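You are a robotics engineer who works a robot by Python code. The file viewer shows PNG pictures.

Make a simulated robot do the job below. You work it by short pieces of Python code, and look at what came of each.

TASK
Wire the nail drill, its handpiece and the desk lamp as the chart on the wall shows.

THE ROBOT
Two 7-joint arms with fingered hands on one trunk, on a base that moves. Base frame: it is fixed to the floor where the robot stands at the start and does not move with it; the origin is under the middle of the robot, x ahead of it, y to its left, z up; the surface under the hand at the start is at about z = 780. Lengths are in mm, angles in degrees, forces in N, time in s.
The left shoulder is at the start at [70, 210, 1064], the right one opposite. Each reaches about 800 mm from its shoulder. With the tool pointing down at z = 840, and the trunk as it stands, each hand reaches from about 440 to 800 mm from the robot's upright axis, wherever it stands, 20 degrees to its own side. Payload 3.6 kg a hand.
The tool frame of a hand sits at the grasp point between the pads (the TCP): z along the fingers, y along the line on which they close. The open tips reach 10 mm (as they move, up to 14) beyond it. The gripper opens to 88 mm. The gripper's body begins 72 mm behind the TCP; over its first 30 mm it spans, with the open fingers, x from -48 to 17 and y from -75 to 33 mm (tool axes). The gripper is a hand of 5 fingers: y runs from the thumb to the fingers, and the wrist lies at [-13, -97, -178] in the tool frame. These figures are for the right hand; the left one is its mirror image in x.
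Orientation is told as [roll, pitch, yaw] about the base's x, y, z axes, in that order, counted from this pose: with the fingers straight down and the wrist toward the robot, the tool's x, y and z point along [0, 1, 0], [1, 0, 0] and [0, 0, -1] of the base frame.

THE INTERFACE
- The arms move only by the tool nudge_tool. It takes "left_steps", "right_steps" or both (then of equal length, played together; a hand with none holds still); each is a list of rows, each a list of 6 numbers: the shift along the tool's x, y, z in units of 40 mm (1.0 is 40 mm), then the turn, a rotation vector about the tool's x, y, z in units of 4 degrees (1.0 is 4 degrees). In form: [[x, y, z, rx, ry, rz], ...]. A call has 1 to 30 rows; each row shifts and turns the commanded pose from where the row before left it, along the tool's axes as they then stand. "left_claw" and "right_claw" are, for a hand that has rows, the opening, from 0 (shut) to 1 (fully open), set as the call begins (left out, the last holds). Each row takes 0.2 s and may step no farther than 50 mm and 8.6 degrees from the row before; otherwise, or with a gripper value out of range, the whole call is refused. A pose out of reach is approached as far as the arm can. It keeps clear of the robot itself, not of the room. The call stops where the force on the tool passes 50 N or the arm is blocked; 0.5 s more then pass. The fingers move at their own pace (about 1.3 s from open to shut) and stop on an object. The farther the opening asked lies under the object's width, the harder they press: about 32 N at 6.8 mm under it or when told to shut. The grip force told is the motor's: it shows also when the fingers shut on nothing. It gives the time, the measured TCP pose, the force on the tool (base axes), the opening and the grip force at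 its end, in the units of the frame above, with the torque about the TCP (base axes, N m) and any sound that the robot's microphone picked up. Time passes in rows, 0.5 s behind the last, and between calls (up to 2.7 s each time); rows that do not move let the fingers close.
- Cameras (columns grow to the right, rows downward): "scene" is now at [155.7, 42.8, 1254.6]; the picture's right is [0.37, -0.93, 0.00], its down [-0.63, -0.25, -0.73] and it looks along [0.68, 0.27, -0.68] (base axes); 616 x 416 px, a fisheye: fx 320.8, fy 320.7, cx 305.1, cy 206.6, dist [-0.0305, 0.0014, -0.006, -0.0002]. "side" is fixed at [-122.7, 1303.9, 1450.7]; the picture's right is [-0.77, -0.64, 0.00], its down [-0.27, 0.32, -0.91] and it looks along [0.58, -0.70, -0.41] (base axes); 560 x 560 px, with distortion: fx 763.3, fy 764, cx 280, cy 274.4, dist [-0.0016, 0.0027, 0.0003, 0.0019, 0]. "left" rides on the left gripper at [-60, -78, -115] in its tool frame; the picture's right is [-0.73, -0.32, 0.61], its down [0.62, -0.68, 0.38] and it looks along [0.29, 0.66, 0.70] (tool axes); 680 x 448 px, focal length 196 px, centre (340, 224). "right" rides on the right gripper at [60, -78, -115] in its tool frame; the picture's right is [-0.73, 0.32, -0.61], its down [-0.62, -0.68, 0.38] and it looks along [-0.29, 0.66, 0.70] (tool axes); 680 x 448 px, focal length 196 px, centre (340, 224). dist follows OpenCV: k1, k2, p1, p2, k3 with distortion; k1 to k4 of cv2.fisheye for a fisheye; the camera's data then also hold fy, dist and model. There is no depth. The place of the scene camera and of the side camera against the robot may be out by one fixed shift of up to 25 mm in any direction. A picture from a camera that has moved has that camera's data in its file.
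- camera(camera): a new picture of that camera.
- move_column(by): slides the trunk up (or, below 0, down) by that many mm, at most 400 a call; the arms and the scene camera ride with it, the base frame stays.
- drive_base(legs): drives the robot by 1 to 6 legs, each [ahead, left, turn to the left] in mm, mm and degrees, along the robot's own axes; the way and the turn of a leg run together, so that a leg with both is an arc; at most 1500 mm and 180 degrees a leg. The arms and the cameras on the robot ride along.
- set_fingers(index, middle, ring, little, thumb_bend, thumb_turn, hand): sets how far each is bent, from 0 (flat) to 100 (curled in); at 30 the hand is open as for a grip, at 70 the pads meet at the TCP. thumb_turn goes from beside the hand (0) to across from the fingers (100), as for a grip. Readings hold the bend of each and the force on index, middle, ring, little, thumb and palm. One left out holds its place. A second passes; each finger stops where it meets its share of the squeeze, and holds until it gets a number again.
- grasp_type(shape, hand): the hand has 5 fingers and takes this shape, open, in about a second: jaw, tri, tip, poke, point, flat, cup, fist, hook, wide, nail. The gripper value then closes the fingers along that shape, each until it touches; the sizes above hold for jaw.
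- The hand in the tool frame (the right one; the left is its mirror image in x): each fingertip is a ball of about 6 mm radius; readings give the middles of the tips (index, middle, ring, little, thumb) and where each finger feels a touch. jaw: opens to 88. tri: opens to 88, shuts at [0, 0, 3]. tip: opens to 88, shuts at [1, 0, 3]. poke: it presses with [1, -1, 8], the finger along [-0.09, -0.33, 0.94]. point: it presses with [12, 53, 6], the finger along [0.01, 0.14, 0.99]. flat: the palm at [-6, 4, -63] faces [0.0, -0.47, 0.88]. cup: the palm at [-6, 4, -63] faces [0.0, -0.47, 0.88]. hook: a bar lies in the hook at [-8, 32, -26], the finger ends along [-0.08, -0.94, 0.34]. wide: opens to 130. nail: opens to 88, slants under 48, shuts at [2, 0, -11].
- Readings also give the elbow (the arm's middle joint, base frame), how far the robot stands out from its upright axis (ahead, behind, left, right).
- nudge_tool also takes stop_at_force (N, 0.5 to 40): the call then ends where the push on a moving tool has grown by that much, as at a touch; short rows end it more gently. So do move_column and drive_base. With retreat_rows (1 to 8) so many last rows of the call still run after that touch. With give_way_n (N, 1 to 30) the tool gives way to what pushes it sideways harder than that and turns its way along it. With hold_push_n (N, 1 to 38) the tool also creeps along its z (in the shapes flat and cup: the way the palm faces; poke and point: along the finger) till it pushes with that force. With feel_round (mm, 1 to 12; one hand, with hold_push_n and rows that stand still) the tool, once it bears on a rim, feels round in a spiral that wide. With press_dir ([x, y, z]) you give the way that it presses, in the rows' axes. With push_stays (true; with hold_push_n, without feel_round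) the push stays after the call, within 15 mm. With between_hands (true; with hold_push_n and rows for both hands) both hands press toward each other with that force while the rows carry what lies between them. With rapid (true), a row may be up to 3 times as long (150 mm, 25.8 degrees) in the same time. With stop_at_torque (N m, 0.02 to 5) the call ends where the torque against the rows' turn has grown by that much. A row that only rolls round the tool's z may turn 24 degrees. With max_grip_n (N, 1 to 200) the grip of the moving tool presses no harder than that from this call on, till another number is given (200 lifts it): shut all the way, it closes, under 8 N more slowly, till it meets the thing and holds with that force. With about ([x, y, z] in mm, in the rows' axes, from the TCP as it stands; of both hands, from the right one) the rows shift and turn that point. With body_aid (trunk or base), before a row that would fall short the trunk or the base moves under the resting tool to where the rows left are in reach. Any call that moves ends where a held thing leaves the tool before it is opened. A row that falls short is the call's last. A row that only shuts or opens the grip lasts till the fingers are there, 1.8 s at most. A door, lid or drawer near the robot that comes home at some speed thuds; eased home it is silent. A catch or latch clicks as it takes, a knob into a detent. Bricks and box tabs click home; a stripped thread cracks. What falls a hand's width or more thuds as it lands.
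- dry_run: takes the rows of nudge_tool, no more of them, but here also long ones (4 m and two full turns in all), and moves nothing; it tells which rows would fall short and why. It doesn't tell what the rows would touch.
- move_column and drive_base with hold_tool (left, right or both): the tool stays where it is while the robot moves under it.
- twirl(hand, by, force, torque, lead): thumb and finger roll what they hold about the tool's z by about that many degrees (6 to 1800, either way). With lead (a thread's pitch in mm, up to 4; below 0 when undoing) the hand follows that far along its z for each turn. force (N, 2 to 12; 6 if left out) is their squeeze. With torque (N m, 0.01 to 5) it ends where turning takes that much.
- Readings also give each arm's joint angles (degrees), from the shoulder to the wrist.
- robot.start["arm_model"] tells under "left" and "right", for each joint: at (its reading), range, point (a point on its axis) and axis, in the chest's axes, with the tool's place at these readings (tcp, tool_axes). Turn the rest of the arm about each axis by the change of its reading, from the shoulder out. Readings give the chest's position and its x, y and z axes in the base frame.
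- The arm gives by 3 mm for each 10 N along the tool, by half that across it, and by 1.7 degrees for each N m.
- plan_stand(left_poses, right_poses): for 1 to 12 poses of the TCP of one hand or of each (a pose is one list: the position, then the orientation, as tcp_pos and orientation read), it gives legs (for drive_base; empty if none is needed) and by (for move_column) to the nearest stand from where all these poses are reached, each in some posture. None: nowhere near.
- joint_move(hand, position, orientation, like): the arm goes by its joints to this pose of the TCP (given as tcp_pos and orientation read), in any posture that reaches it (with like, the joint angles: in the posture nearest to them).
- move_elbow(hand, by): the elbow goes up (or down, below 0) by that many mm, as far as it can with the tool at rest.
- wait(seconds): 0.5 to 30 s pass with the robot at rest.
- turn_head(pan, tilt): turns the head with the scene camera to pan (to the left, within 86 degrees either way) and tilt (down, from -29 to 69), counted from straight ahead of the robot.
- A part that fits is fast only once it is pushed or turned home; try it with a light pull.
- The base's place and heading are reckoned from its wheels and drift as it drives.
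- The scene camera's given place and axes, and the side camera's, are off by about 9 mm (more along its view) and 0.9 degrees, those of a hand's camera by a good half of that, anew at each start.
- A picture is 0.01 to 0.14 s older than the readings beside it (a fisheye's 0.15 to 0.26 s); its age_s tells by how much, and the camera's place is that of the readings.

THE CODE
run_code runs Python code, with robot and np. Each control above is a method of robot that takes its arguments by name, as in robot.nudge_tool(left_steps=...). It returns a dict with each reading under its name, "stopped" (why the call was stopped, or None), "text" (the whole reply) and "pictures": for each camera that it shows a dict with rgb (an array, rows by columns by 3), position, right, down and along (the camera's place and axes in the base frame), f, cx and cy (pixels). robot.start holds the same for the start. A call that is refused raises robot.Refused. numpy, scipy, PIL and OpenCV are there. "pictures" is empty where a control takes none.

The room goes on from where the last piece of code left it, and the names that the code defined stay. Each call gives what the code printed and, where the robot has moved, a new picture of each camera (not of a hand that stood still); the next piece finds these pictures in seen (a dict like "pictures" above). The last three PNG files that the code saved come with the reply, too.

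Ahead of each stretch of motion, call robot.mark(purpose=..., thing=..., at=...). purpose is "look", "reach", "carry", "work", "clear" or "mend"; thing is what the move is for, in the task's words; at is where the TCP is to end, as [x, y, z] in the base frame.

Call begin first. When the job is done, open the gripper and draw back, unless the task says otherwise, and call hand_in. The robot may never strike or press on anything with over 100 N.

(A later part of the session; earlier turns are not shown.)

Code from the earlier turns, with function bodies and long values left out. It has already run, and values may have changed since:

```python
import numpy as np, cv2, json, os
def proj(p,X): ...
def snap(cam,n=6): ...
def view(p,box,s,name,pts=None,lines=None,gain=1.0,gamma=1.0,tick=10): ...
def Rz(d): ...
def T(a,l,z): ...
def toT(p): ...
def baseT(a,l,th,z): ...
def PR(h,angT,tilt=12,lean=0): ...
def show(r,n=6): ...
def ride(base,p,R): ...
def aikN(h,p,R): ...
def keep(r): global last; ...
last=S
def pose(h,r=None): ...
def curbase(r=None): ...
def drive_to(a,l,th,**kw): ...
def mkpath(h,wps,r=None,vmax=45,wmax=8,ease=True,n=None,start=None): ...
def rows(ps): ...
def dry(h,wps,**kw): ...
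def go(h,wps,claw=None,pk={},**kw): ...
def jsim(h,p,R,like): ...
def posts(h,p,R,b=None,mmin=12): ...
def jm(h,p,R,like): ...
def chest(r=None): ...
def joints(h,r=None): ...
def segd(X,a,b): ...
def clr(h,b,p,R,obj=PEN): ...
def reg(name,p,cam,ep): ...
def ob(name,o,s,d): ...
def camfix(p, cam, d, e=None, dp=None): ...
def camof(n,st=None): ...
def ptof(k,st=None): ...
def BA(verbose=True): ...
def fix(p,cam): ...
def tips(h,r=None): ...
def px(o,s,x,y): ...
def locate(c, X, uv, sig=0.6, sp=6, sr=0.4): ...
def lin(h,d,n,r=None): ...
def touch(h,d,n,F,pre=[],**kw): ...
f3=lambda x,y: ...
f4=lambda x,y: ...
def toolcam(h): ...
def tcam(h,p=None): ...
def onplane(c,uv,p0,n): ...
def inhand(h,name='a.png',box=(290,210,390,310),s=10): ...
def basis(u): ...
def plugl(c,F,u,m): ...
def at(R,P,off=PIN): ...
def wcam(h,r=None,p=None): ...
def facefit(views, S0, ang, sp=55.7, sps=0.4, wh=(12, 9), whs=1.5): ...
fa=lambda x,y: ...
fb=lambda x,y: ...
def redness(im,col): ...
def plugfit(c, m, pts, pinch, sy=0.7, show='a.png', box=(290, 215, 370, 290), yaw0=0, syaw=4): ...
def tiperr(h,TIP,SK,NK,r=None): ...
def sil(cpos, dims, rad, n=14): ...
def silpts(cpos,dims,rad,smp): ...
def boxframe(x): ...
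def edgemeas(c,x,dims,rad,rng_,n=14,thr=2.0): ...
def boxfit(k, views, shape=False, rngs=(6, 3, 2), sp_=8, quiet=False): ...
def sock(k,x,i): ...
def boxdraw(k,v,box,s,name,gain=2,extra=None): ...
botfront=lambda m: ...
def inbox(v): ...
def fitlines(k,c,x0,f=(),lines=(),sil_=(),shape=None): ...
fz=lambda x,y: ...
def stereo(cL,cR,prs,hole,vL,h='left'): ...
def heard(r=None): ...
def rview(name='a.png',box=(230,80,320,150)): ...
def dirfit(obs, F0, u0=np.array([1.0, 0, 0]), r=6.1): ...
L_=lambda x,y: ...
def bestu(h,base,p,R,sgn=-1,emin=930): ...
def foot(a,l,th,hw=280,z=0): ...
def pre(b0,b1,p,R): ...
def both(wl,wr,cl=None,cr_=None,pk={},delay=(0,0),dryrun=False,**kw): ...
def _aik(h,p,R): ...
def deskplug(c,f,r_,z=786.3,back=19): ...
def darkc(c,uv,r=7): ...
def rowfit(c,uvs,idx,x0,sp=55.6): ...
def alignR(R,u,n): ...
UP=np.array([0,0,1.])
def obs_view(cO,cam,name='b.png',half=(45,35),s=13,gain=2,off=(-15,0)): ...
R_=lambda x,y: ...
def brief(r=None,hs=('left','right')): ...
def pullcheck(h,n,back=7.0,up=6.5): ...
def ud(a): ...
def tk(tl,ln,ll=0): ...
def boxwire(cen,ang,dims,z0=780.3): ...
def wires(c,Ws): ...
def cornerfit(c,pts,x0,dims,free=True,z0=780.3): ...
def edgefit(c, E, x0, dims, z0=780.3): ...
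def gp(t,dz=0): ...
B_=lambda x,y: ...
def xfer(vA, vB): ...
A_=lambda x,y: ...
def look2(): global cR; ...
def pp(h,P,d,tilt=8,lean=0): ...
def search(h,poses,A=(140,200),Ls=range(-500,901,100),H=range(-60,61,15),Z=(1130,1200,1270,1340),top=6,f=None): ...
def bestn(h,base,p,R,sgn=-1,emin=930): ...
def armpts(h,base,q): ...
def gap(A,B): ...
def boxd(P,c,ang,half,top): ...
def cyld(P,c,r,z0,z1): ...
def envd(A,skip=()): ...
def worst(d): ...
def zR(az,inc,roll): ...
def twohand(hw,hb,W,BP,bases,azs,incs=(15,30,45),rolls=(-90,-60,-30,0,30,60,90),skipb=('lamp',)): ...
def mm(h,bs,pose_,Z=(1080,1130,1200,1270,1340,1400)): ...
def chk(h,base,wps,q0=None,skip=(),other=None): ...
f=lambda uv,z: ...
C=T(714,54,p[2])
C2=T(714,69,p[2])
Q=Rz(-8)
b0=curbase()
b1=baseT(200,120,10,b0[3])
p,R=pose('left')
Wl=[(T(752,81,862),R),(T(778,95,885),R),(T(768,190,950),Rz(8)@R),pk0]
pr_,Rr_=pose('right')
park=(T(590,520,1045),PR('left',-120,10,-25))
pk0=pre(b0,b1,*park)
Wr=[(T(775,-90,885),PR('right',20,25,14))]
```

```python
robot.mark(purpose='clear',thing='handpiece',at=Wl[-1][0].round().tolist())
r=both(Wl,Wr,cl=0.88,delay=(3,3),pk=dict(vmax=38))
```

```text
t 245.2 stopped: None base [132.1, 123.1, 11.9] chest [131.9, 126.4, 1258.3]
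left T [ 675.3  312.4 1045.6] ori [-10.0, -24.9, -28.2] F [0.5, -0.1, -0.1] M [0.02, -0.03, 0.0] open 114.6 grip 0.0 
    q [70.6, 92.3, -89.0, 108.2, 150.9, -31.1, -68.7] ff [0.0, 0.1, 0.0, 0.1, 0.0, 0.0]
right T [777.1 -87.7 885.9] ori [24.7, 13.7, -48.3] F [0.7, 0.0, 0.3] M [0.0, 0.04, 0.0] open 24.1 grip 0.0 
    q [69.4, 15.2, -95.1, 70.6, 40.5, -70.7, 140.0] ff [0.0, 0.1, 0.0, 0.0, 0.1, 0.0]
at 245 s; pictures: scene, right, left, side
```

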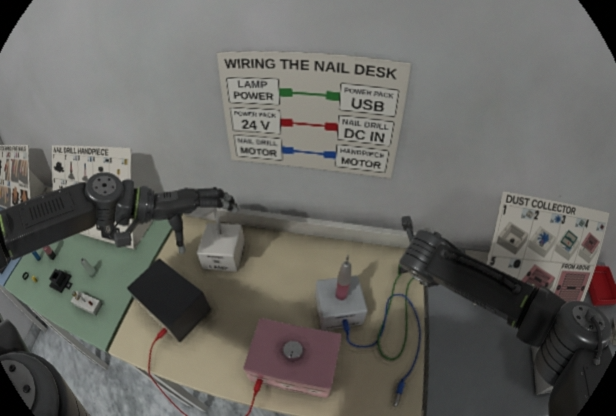

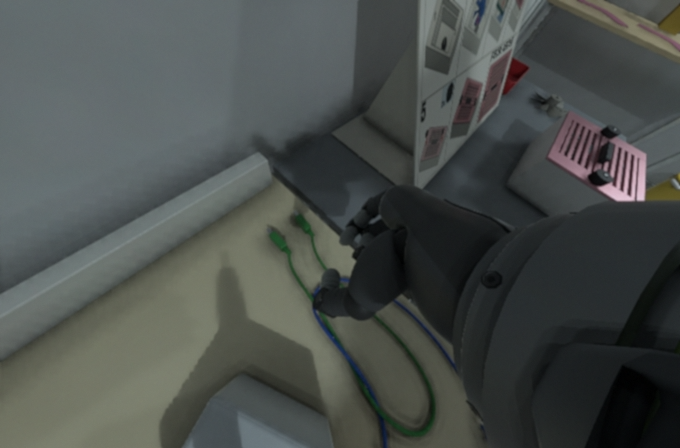

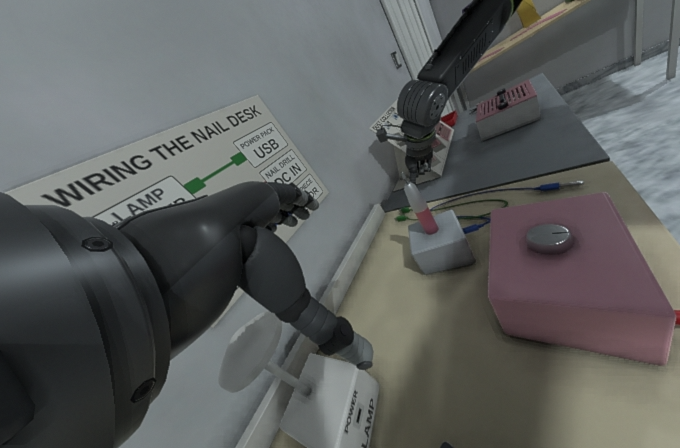

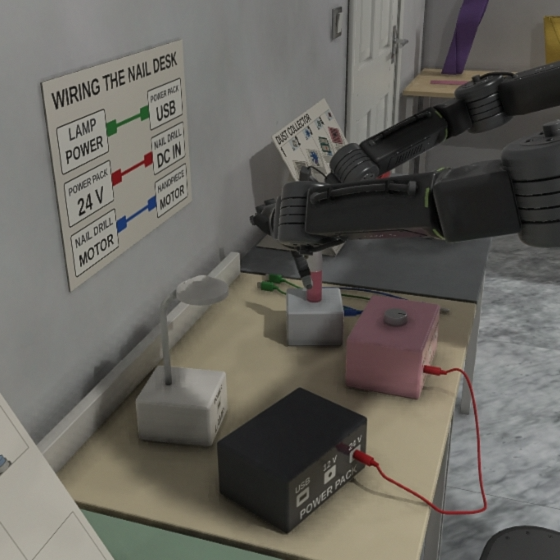

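```python
robot.mark(purpose='reach',thing='green USB plug',at=pose('right')[0].round().tolist())
r=drive_to(200,120,10,hold_tool='right'); brief(r)
r=keep(robot.grasp_type(shape='tip',hand='right')); brief(r,('right',)); print(r['right_fingertips'],r['left_elbow'],r['right_elbow'])
```

```text
t 248.7 stopped: None base [138.3, 183.3, 32.1] chest [140.3, 187.7, 1255.5]
left T [ 592.2  526.6 1046.8] ori [-9.9, -24.9, -8.3] F [0.5, 0.2, 0.0] M [0.0, -0.02, -0.01] open 114.6 grip 0.1 
    q [70.8, 92.3, -88.7, 108.2, 150.5, -31.4, -68.0] ff [0.0, 0.0, 0.1, 0.0, 0.1, 0.1]
right T [777.  -86.6 885.2] ori [25.1, 13.5, -47.5] F [0.4, 0.5, -0.8] M [0.04, 0.03, 0.0] open 24.1 grip 0.0 
    q [67.3, 57.0, -97.3, 102.9, 36.3, -71.7, 153.3] ff [0.1, 0.0, 0.1, 0.0, 0.1, 0.0]
t 249.6 stopped: None base [138.3, 183.2, 32.1] chest [140.0, 187.8, 1255.6]
right T [776.8 -86.6 885.2] ori [25.1, 13.4, -47.5] F [-0.6, 0.7, -0.4] M [0.0, 0.0, -0.03] open 80.0 grip 0.0 
    q [67.3, 57.0, -97.3, 102.9, 36.4, -71.7, 153.3] ff [0.0, 0.0, 0.0, 0.0, 0.0, 0.1]
[[-0.5, 47.8, 1.8], [-6.9, -4.5, -40.1], [-21.1, -5.3, -47.5], [-31.3, -6.8, -52.5], [0.2, -49.3, 0.9]] [-60.6, 674.0, 1251.1] [585.4, -67.5, 1178.9]
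at 250 s; pictures: scene, right, left, side
```

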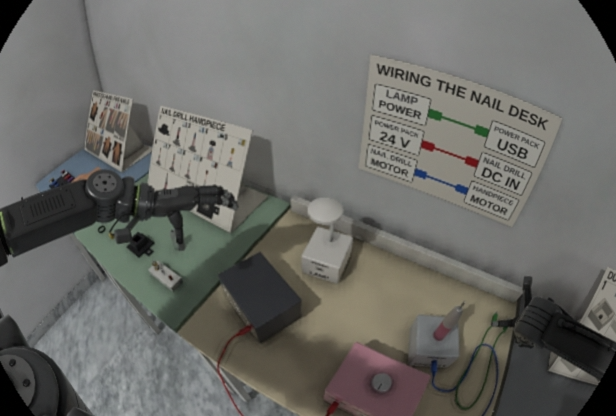

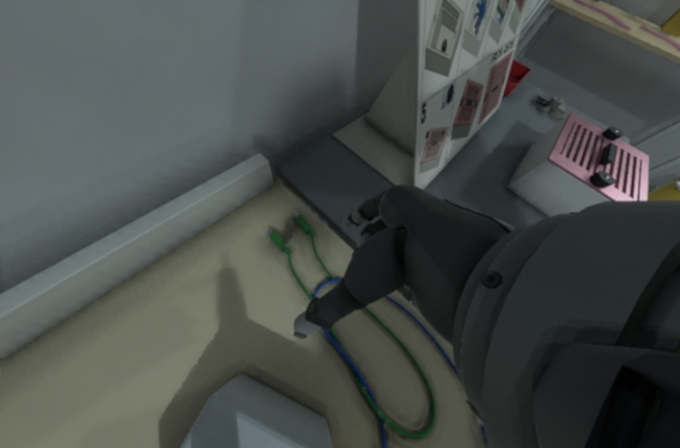

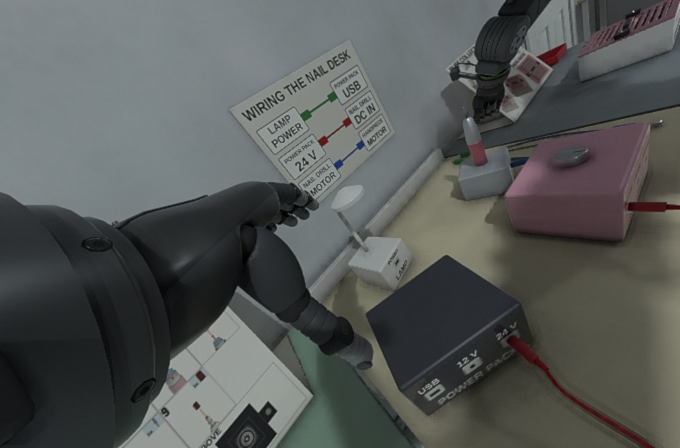

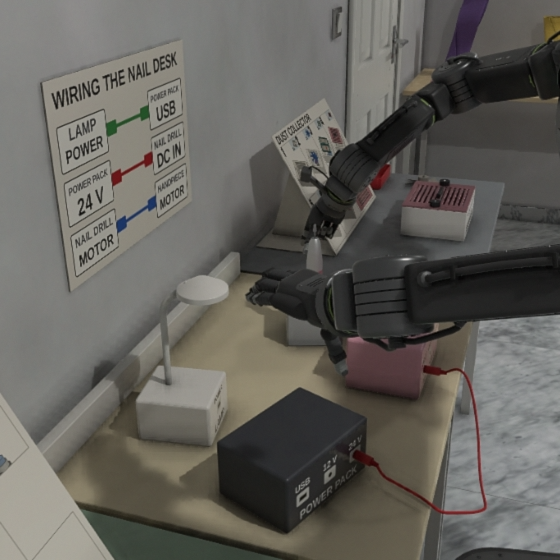

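```python
cr=wcam('right',p=snap('right')); 
view(cr,(258,200,328,270),14,'b.png',gain=1.9,gamma=.8,tick=10)
def gbox(c,ang,half=(12.5,4.25,8),z=788):
    u=ud(ang); v=ud(ang+90); C=T(c[0],c[1],z); V=lambda i,j,k:C+u*half[0]*i+v*half[1]*j+UP*half[2]*k
    L=[[V(1,1,k),V(1,-1,k),V(-1,-1,k),V(-1,1,k),V(1,1,k)] for k in(1,-1)]+[[V(i,j,1),V(i,j,-1)] for i in(1,-1) for j in(1,-1)]
    return [np.array(x) for x in L]
L=[proj(cr,x) for x in gbox((855.4,-84.4),-3)+gbox((852,-124.4),-10)]
view(cr,(258,200,328,270),14,'a.png',gain=1.9,gamma=.8,tick=10,lines=L)
```

```text
at 250 s; pictures: b.png, a.png
```

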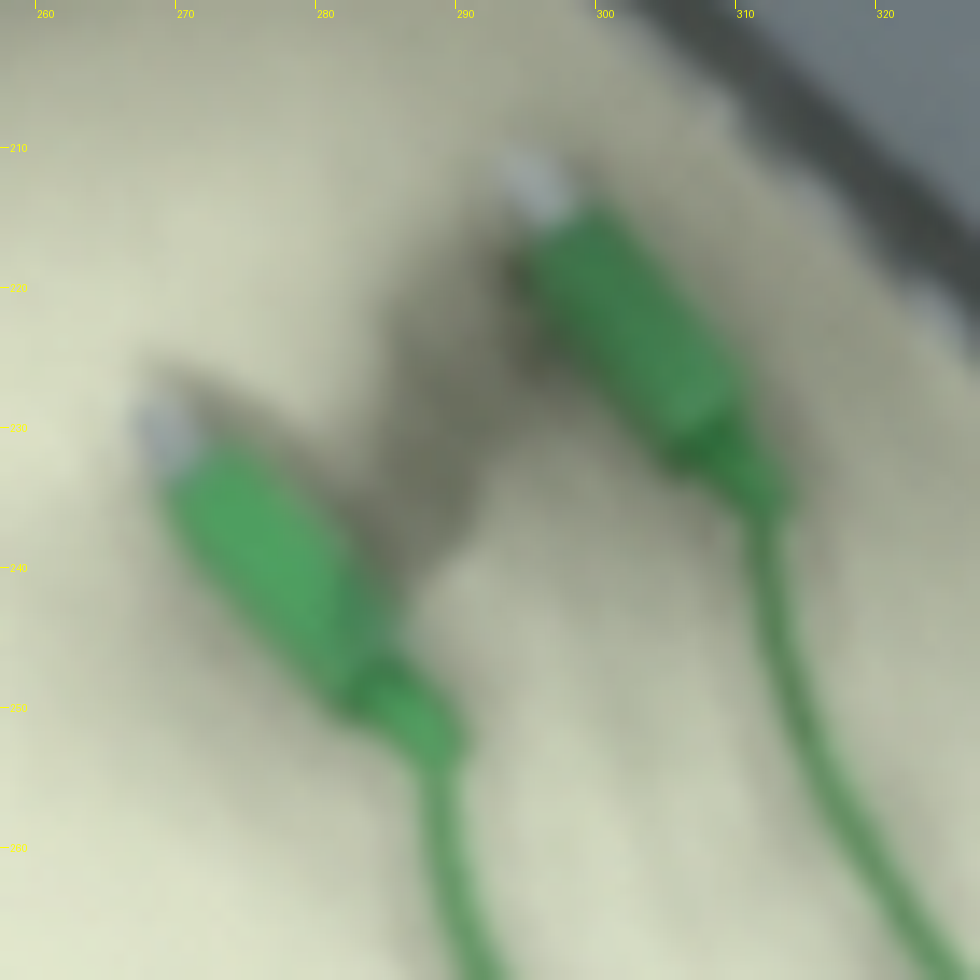

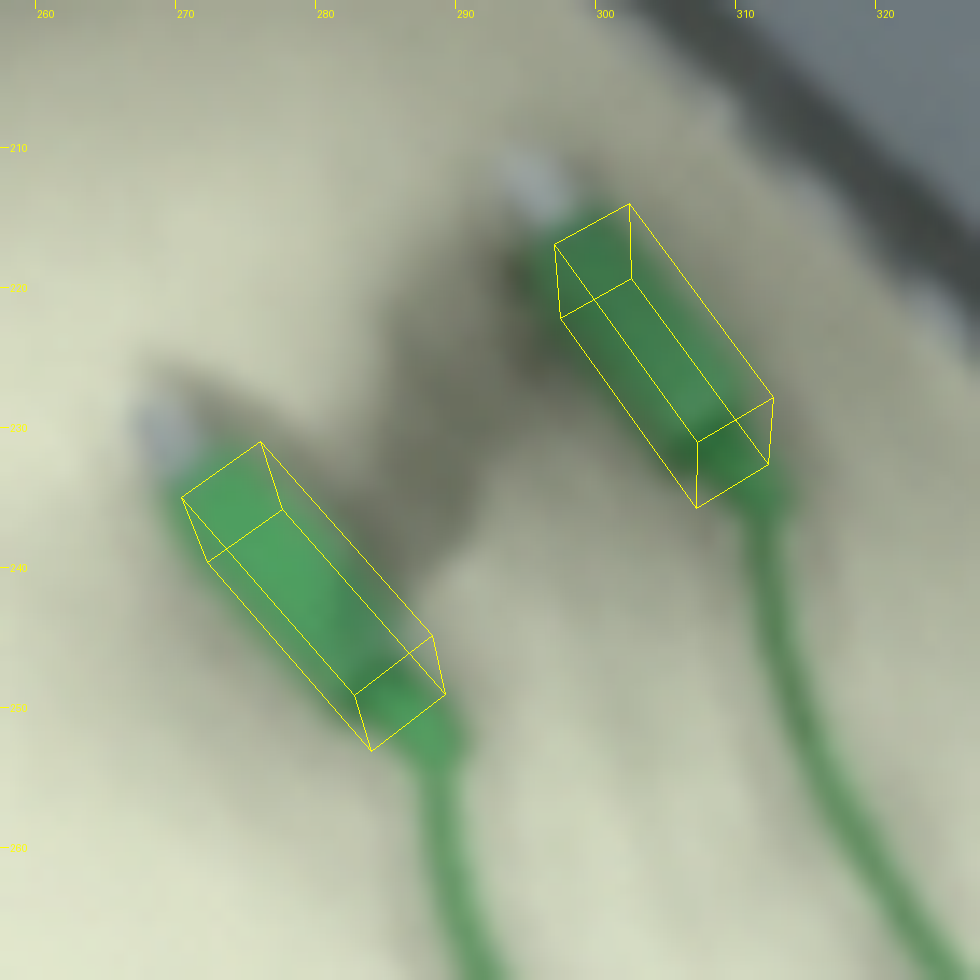

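```python
TIPR=np.array([5.2,-2,2.6])
for d in(2,6,10,14): print(d,[round(bestn('right',curbase(),*at(PR('right',d,tl,ln),T(855,-82.3,790),TIPR))[0]) for tl,ln in((20,0),(25,0),(25,6),(25,12))])
Rg=PR('right',8,24,6); G=at(Rg,T(855,-82.3,790),TIPR)
Wr=[(G[0]+UP*45-ud(0)*12,Rg),(G[0]+UP*24,Rg)]
chk('right',curbase(),[pose('right')]+Wr+[G],q0=np.array(last['right_joint angles'])); dry('right',Wr+[G])
```

```text
2 [13, 15, 15, 14]
6 [15, 16, 17, 16]
10 [16, 18, 17, 18]
14 [17, 19, 19, 20]
margin 9 end q [  64   32 -106   61   41  -66  158] {'pen': (27, 0.67), 'desk': (13, 1.0)}
5 rows: every row is in reach
right fingertips at the last pose, as now bent (base frame): [[845.0, 197.0, 783.0], [801.0, 227.0, 824.0], [787.0, 220.0, 825.0], [776.0, 217.0, 825.0], [796.0, 282.0, 794.0]]
at 250 s; pictures: scene, side
```

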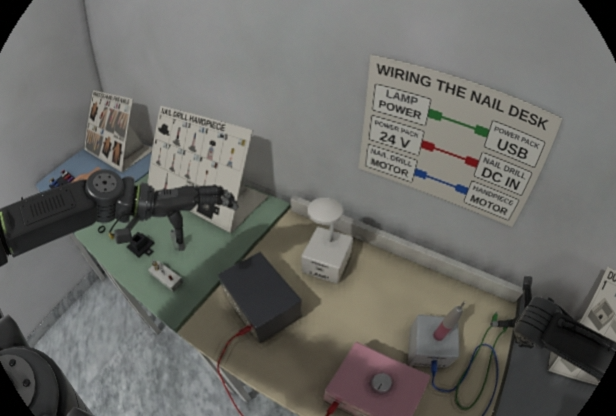

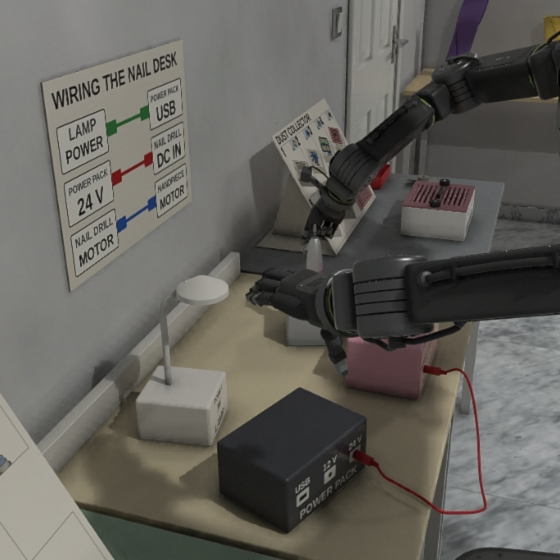

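```python
robot.mark(purpose='reach',thing='green USB plug',at=G[0].round().tolist())
r=go('right',Wr,claw=0.30,pk=dict(vmax=28))
cr=wcam('right',p=snap('right')); 
L=[proj(cr,x) for x in gbox((856,-82.3),-3)+gbox((852.5,-122.4),-10)]
view(cr,(280,180,420,320),7,'a.png',gain=1.9,gamma=.8,tick=10,lines=L); print(r['right_fingertips'])
```

```text
t 252.2 stopped: None base [138.3, 183.2, 32.1] chest [141.3, 190.2, 1255.5]
right T [849.5 -83.9 813.8] ori [24.0, 6.3, -60.1] F [0.2, 0.5, -0.1] M [0.01, -0.02, 0.0] open 26.5 grip 0.1 
    q [62.9, 35.1, -97.5, 67.4, 36.8, -71.2, 155.3] ff [0.0, 0.0, 0.0, 0.0, 0.0, 0.0]
[[0.3, 19.3, 3.4], [-6.9, -3.3, -39.1], [-20.8, -5.7, -46.0], [-30.8, -7.2, -51.5], [0.0, -20.5, 3.3]]
at 252 s; pictures: scene, right, side, a.png
```

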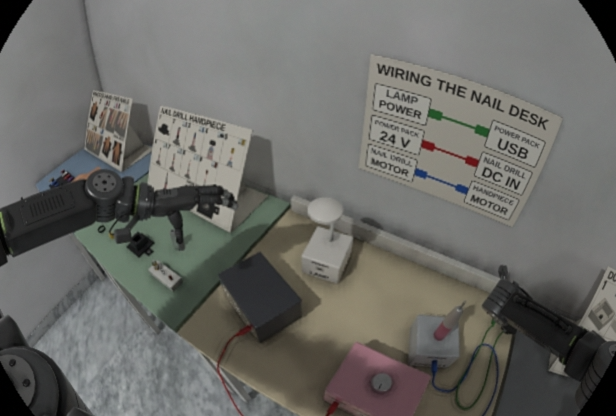

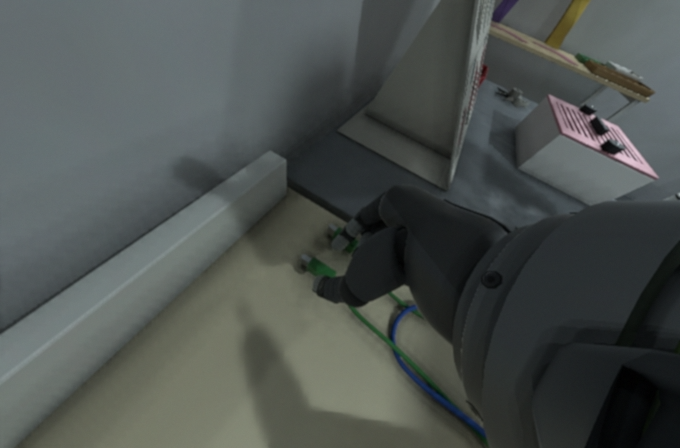

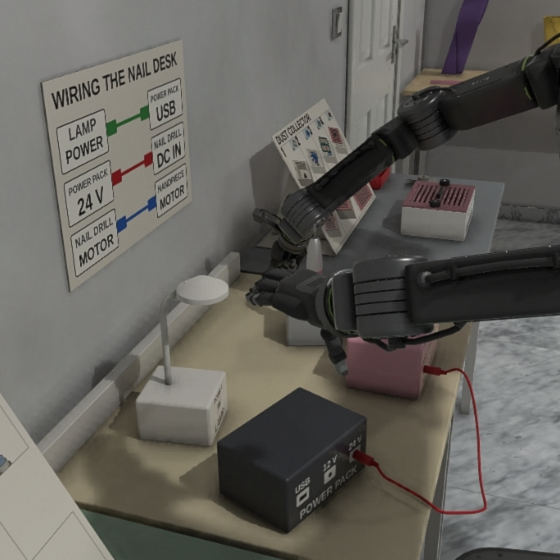

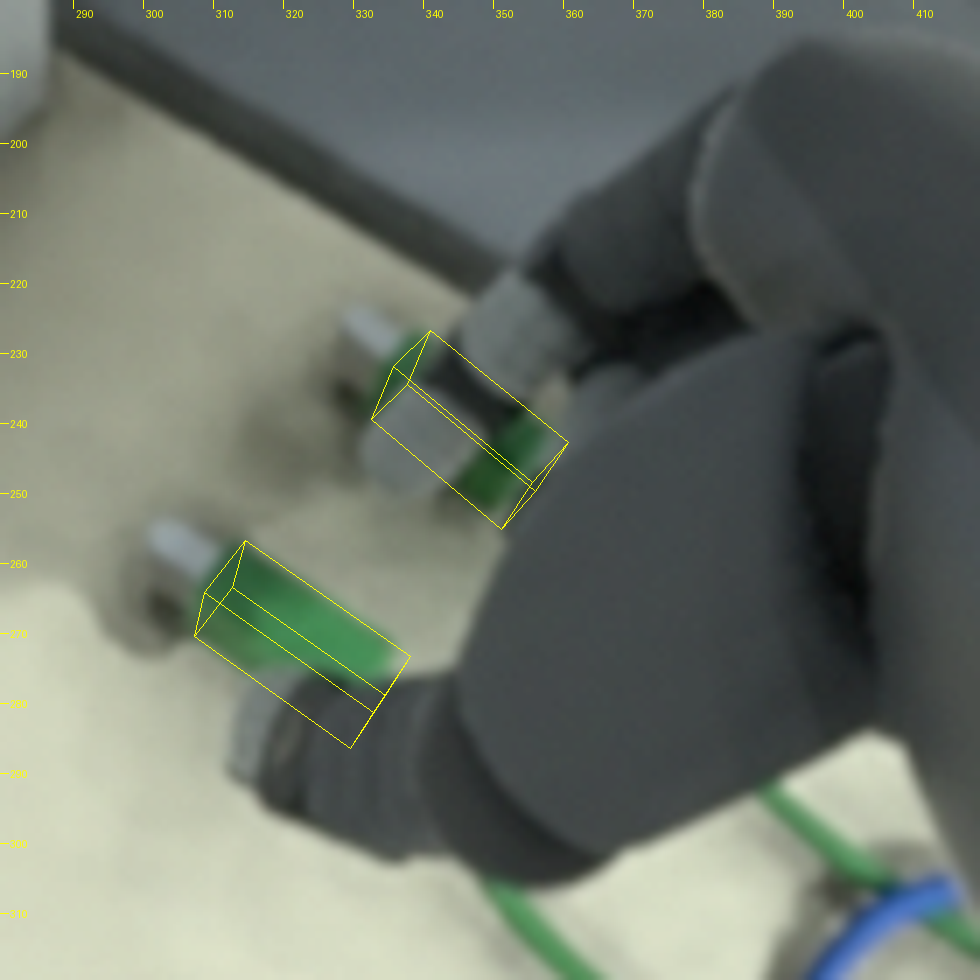

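```python
p,R=pose('right'); d=G[0]+ud(0)*0.5-p; print(toT(d))
r=touch('right',d,5,3)
r=keep(robot.nudge_tool(right_steps=[[0]*6],right_claw=0.0,max_grip_n=11)); brief(r,('right',)); print(r['right_fingertips'],r['right_touch'])
view(snap('right'),(280,180,420,320),7,'a.png',gain=1.9,gamma=.8,tick=10)
```

```text
[  0.53  -1.23 -23.75]
t 254.1 stopped: stopped in row 5 (right hand): the force on the tool changed by as much as was asked; the commanded pose now lies on the row's line, as far along as the tool got base [138.3, 183.2, 32.1] chest [141.4, 190.2, 1255.5]
right T [851.2 -84.4 792.2] ori [23.7, 6.2, -60.2] F [0.1, 0.8, -0.4] M [-0.03, 0.02, -0.02] open 26.5 grip 0.0 
    q [60.5, 32.6, -97.2, 62.1, 35.8, -68.2, 155.0] ff [0.7, 0.1, 0.0, 0.1, 0.1, 0.0]
t 255.7 stopped: None base [138.3, 183.2, 32.1] chest [141.3, 190.2, 1255.5]
right T [851.2 -84.2 791.9] ori [23.8, 6.2, -60.2] F [-0.1, 0.6, 0.0] M [0.02, 0.0, -0.05] open 5.1 grip 11.1 
    q [60.5, 32.6, -97.2, 62.0, 35.8, -68.2, 155.0] ff [9.9, 0.1, 0.0, 0.0, 9.9, 0.0]
[[2.7, 6.9, 4.8], [-7.5, -3.6, -45.2], [-20.7, -5.7, -50.5], [-30.0, -6.8, -54.4], [-1.1, -8.5, 2.6]] [[2.5, 3.9, 3.8], None, None, None, [0.3, -5.2, 2.3]]
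at 256 s; pictures: scene, right, side, a.png
```

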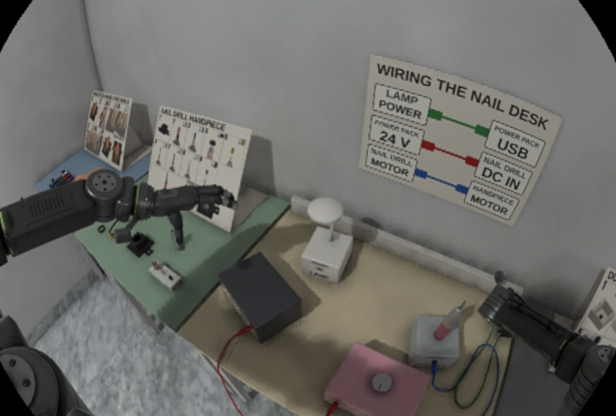

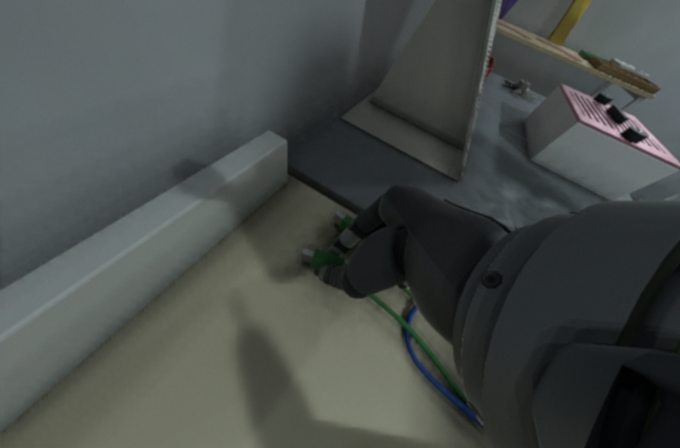

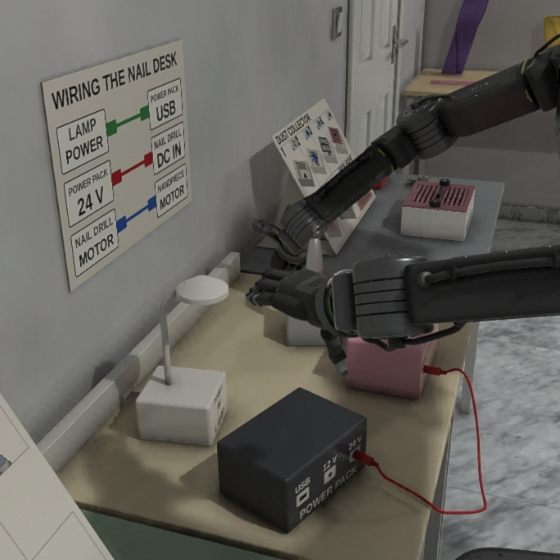

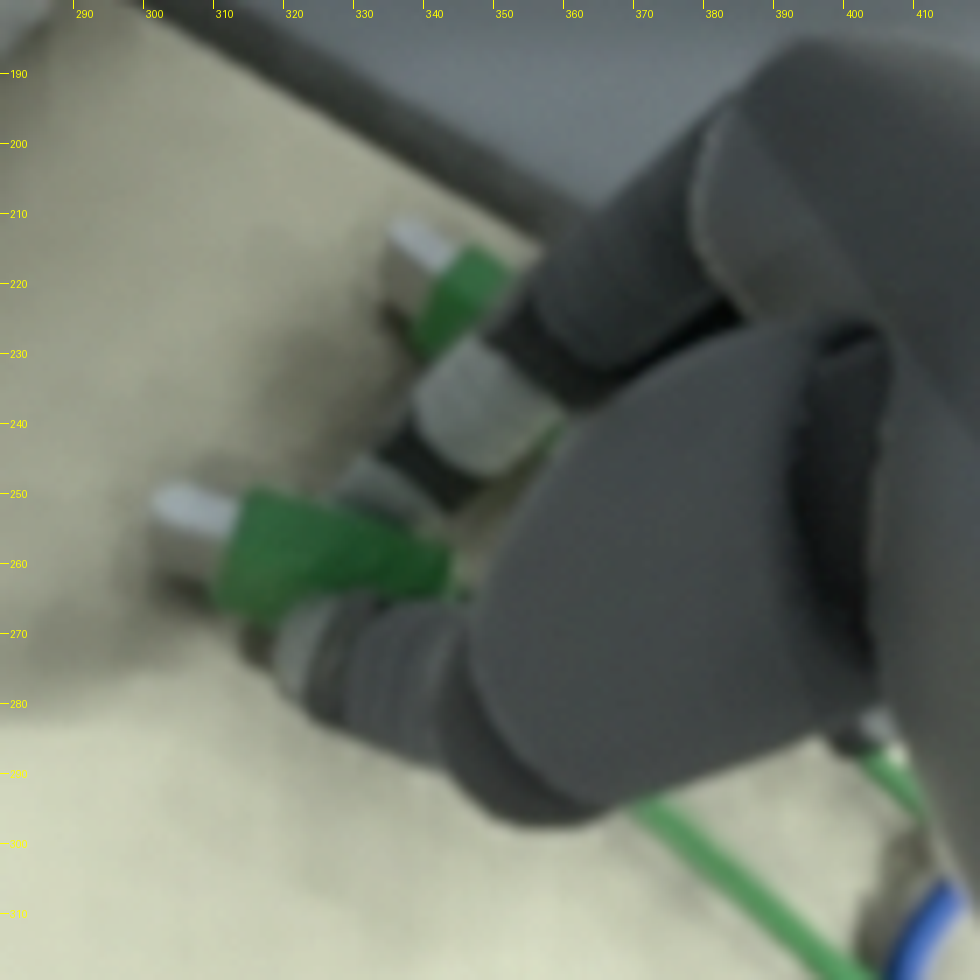

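```python
p,R=pose('right')
Wr=[(T(850,-84,830),PR('right',10,25,11)),(T(838,-80,900),PR('right',18,33,24)),(T(820,-72,1010),PR('right',28,48,30))]
W2=[(T(810,-62,1150),PR('right',40,62,20)),(T(810,-50,1290),PR('right',50,75,0))]
chk('right',curbase(),[(p,R)]+Wr,q0=np.array(last['right_joint angles'])); 
rr=chk('right',curbase(),[(p,R)]+Wr+W2,q0=np.array(last['right_joint angles'])); show(rr)
dry('right',Wr+W2)
for pp_,RR in Wr+W2: print(toT(RR[:,0]).round(2),toT(RR[:,1]).round(2),toT(RR[:,2]).round(2))
```

```text
margin 14 end q [ 65  69 -78 110  43 -57 154] {'pen': (33, 0.0), 'desk': (15, 0.0)}
margin 14 end q [ 63  75 -46 125  35 -55 138] {'pen': (33, 0.0), 'desk': (15, 0.0)}
margin 14.1
[[  67   31 -111   62   44  -64  160]
 [  59   51  -83   86   38  -65  150]
 [  54   63  -69  103   41  -62  149]
 [  49   70  -53  117   41  -63  147]
 [  48   72  -40  124   40  -63  142]
 [  63   75  -46  125   35  -55  138]]
14 rows: every row is in reach
right fingertips at the last pose, as now bent (base frame): [[776.0, 255.0, 1290.0], [750.0, 210.0, 1295.0], [745.0, 203.0, 1283.0], [742.0, 196.0, 1276.0], [759.0, 259.0, 1288.0]]
[0.91 0.08 0.41] [ 0.17 -0.97 -0.19] [ 0.39  0.24 -0.89]
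[0.87 0.05 0.5 ] [ 0.28 -0.87 -0.41] [ 0.41  0.49 -0.77]
[ 0.77 -0.01  0.64] [ 0.41 -0.76 -0.5 ] [ 0.5   0.64 -0.58]
[0.55 0.07 0.83] [ 0.6  -0.72 -0.34] [ 0.57  0.69 -0.44]
[0.17 0.2  0.97] [ 0.77 -0.64  0.  ] [ 0.62  0.74 -0.26]
at 256 s; pictures: scene, side
```

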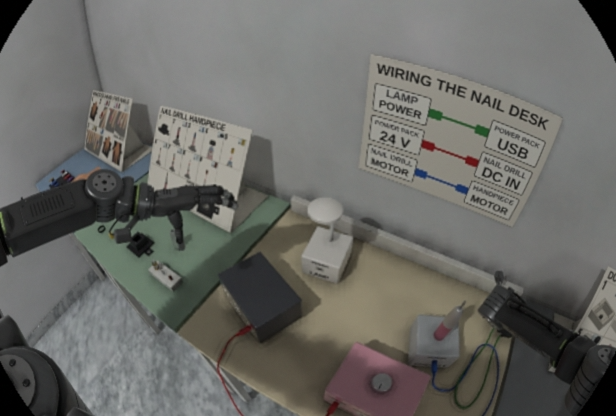

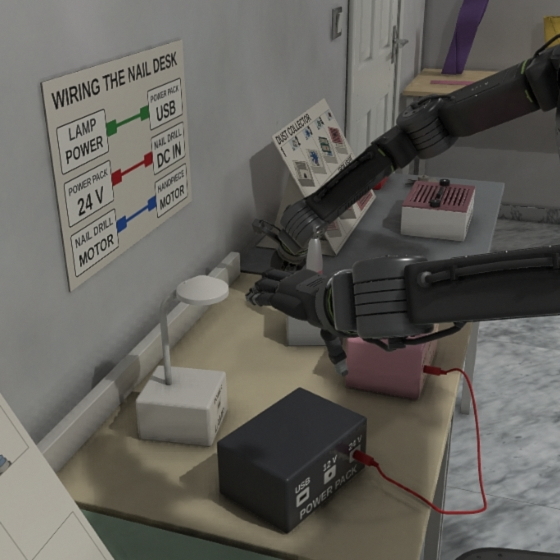

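```python
robot.mark(purpose='look',thing='green and blue leads',at=pose('right')[0].round().tolist())
keep(robot.turn_head(pan=-8,tilt=38))
Wr[-1]=(T(830,-72,1010),PR('right',28,48,30))
robot.mark(purpose='carry',thing='green lead, out of the blue one',at=Wr[-1][0].round().tolist())
r=go('right',Wr,pk=dict(vmax=22))
ps=snap('scene'); view(ps,(300,130,480,380),4,'a.png',gain=1.3,gamma=.8,tick=20)
pl=snap('left'); view(pl,(400,40,600,220),5,'b.png',gain=1.3,gamma=.8,tick=20)
```

```text
t 260.2 stopped: None base [138.3, 183.2, 32.1] chest [141.1, 189.1, 1257.0]
right T [ 828.6  -71.7 1009.5] ori [48.1, 29.8, -40.4] F [0.0, -0.3, -0.2] M [0.01, -0.02, -0.01] open 4.3 grip 11.3 
    q [69.5, 67.2, -84.0, 107.7, 43.5, -55.2, 154.8] ff [10.3, 0.0, 0.0, 0.1, 10.1, 0.0]
at 261 s; pictures: scene, right, side, a.png, b.png
```

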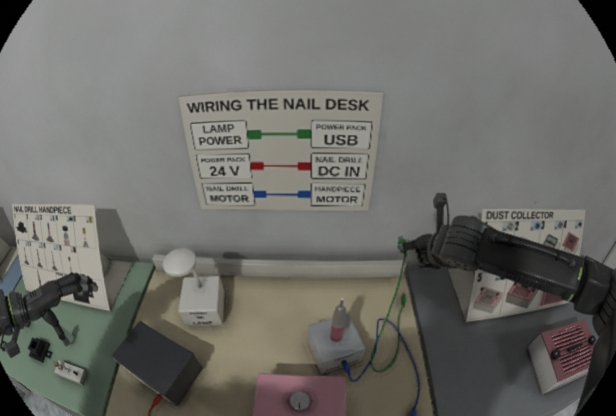

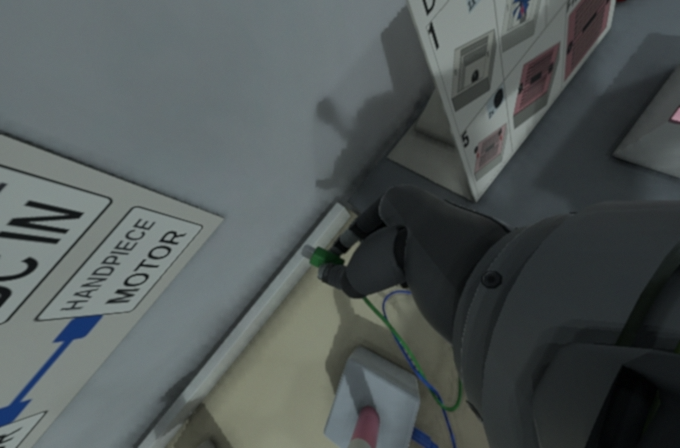

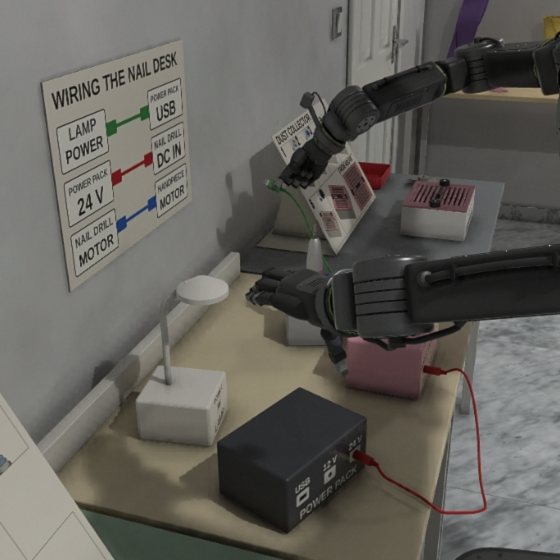

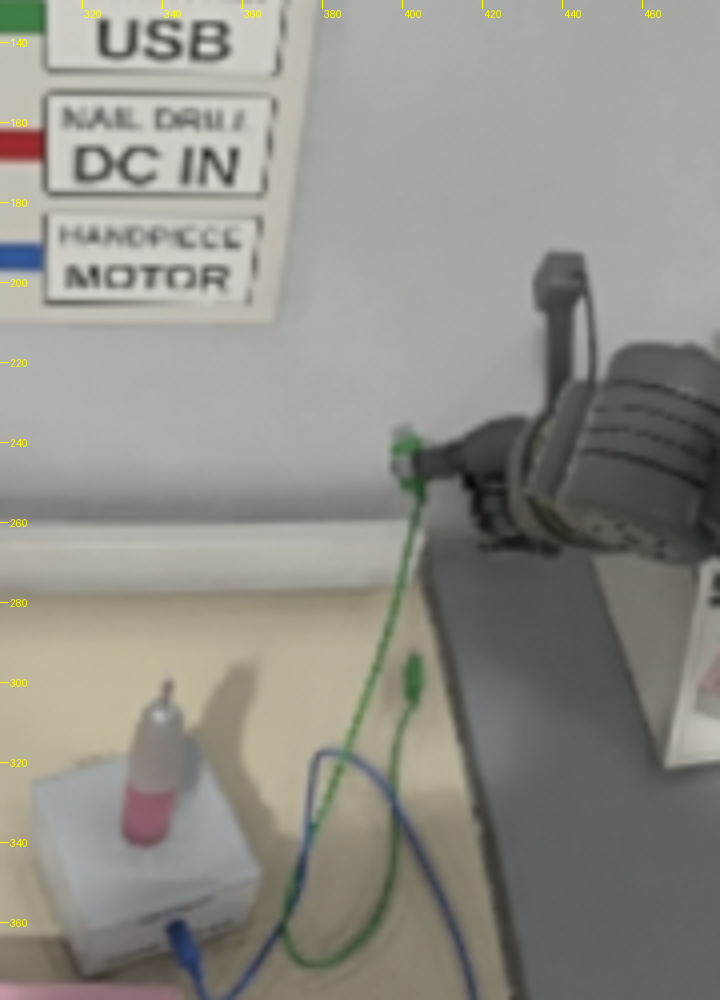

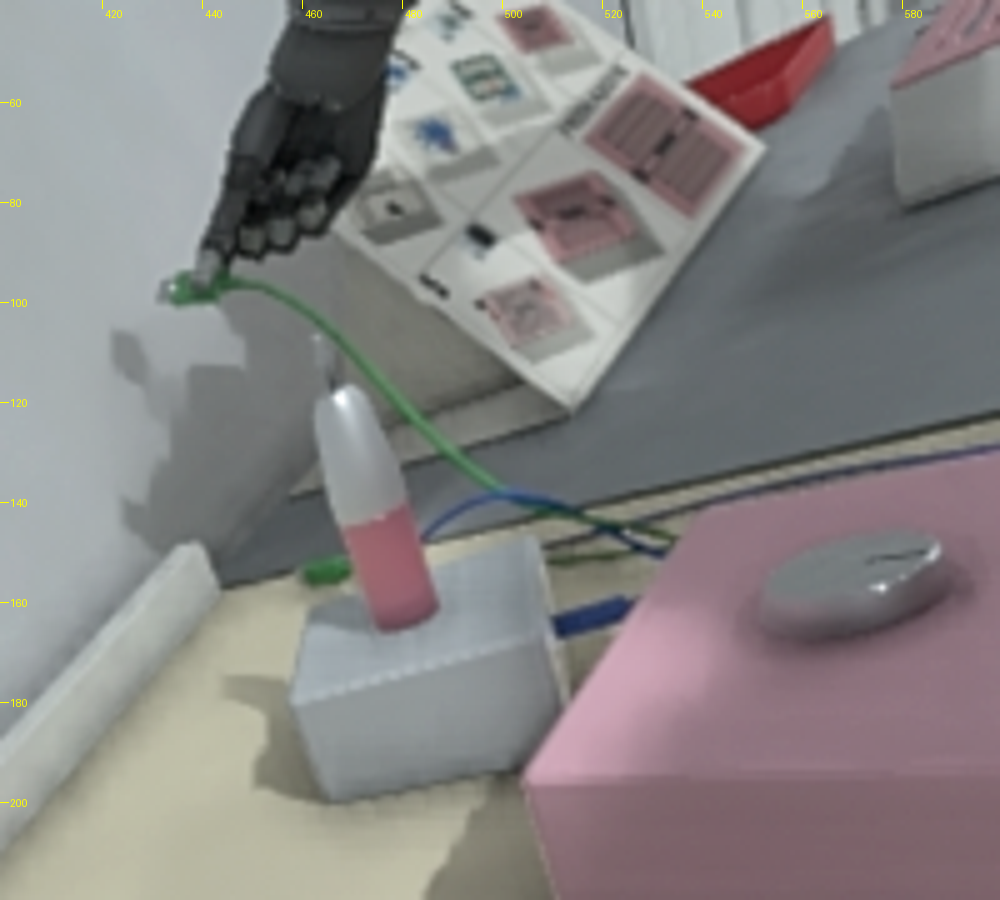

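```python
Wr=[(T(828,-66,1140),PR('right',40,62,20))]
robot.mark(purpose='carry',thing='green lead, out of the blue one',at=Wr[-1][0].round().tolist())
r=go('right',Wr,pk=dict(vmax=18))
def looks():
    ps=snap('scene'); view(ps,(300,170,480,416),4,'a.png',gain=1.3,gamma=.8,tick=20)
    pl=snap('left'); view(pl,(400,20,600,220),5,'b.png',gain=1.3,gamma=.8,tick=20)
looks()
```

```text
t 263.8 stopped: None base [138.3, 183.2, 32.1] chest [141.1, 189.1, 1257.0]
right T [ 828.1  -65.8 1139.9] ori [62.1, 20.2, -28.2] F [-0.5, 0.1, -0.2] M [-0.01, -0.01, 0.0] open 4.5 grip 11.0 
    q [74.7, 74.2, -75.4, 118.0, 40.8, -55.2, 150.0] ff [10.2, 0.0, 0.0, 0.0, 10.3, 0.1]
at 264 s; pictures: scene, right, side, a.png, b.png
```

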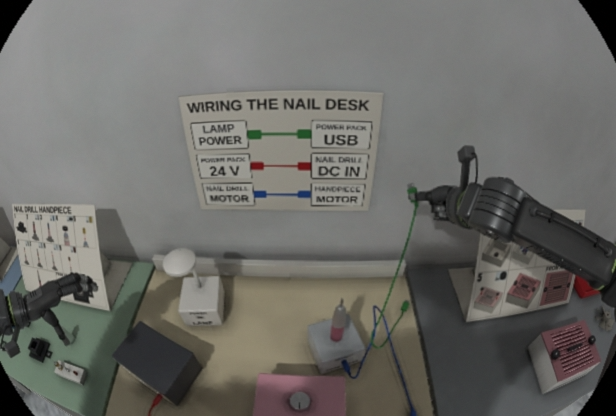

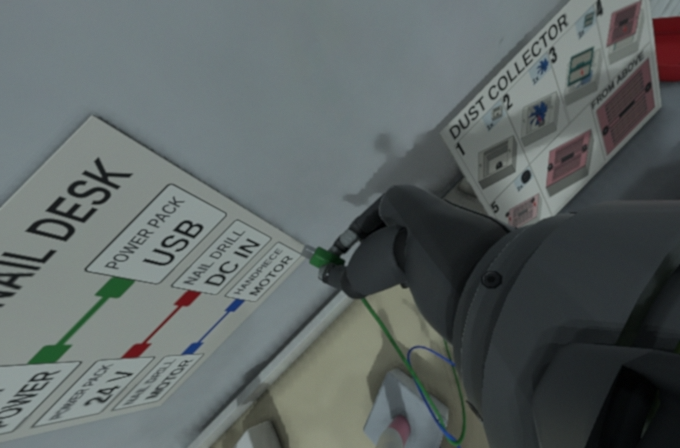

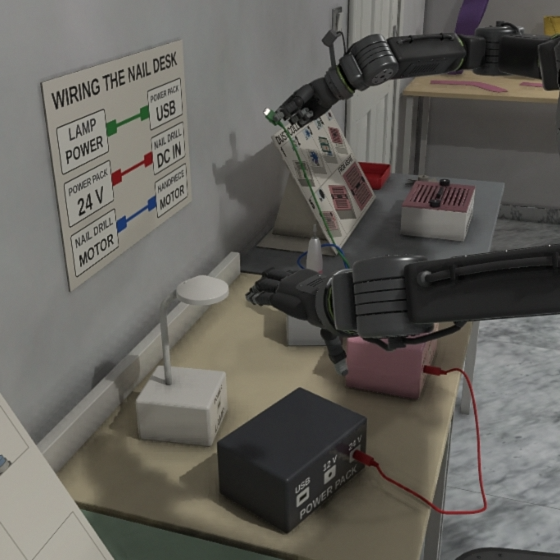

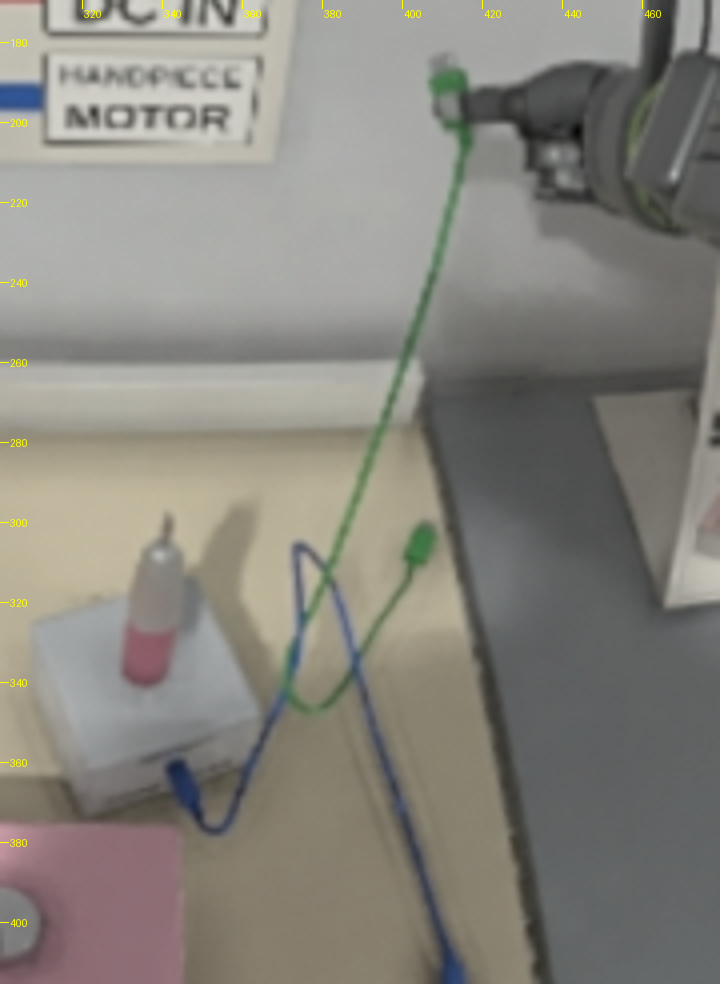

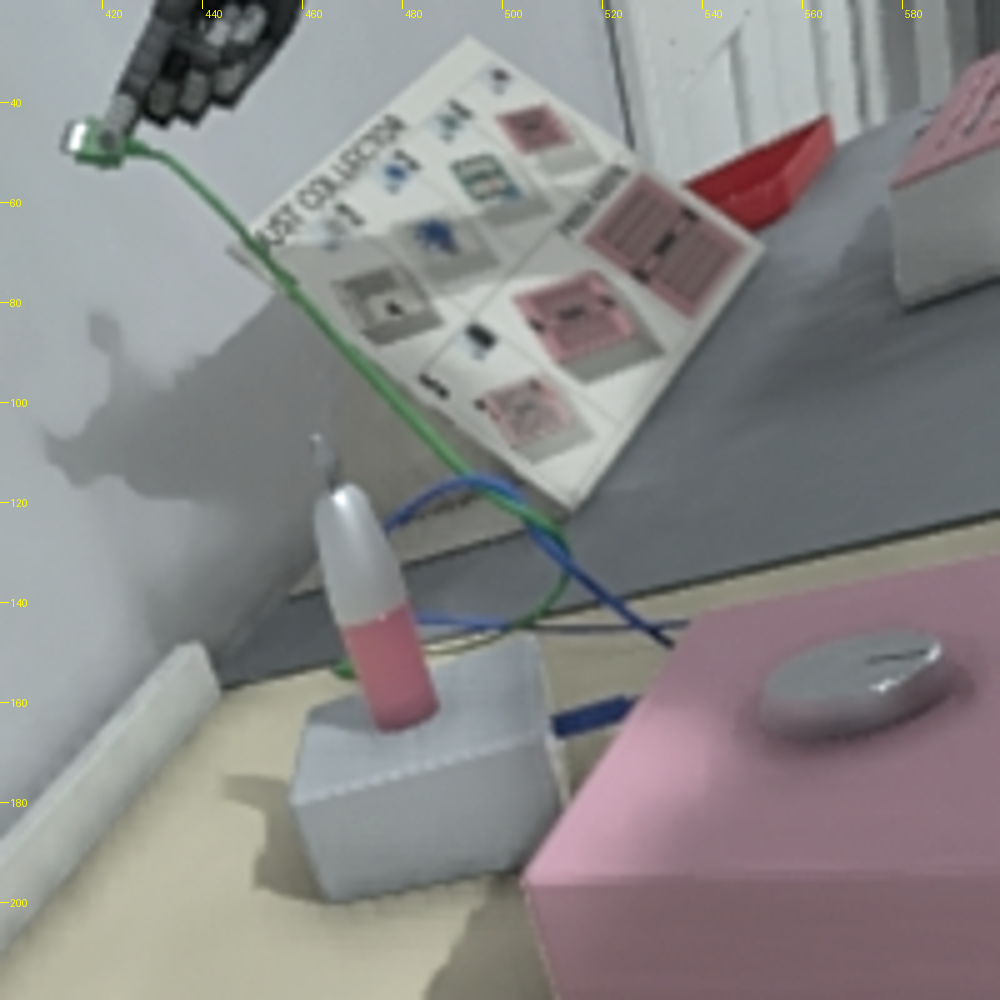

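```python
Wr=[(T(835,-62,1260),PR('right',50,75,5))]
robot.mark(purpose='carry',thing='green lead, out of the blue one',at=Wr[-1][0].round().tolist())
r=go('right',Wr,pk=dict(vmax=14),stop_at_force=3.5)
def looks():
    ps=snap('scene'); view(ps,(300,170,480,416),4,'a.png',gain=1.3,gamma=.8,tick=20)
    pl=snap('left'); view(pl,(400,20,600,220),5,'b.png',gain=1.3,gamma=.8,tick=20)
looks()
```

```text
t 269.4 stopped: None base [138.3, 183.2, 32.1] chest [141.2, 188.2, 1254.7]
right T [ 833.9  -63.6 1259.7] ori [74.9, 5.0, -18.2] F [0.0, -0.7, -0.6] M [0.0, -0.01, -0.01] open 4.3 grip 10.6 
    q [82.9, 77.4, -72.6, 119.1, 36.0, -45.8, 144.4] ff [10.0, 0.0, 0.1, 0.0, 10.2, 0.0]
at 270 s; pictures: scene, right, side, a.png, b.png
```

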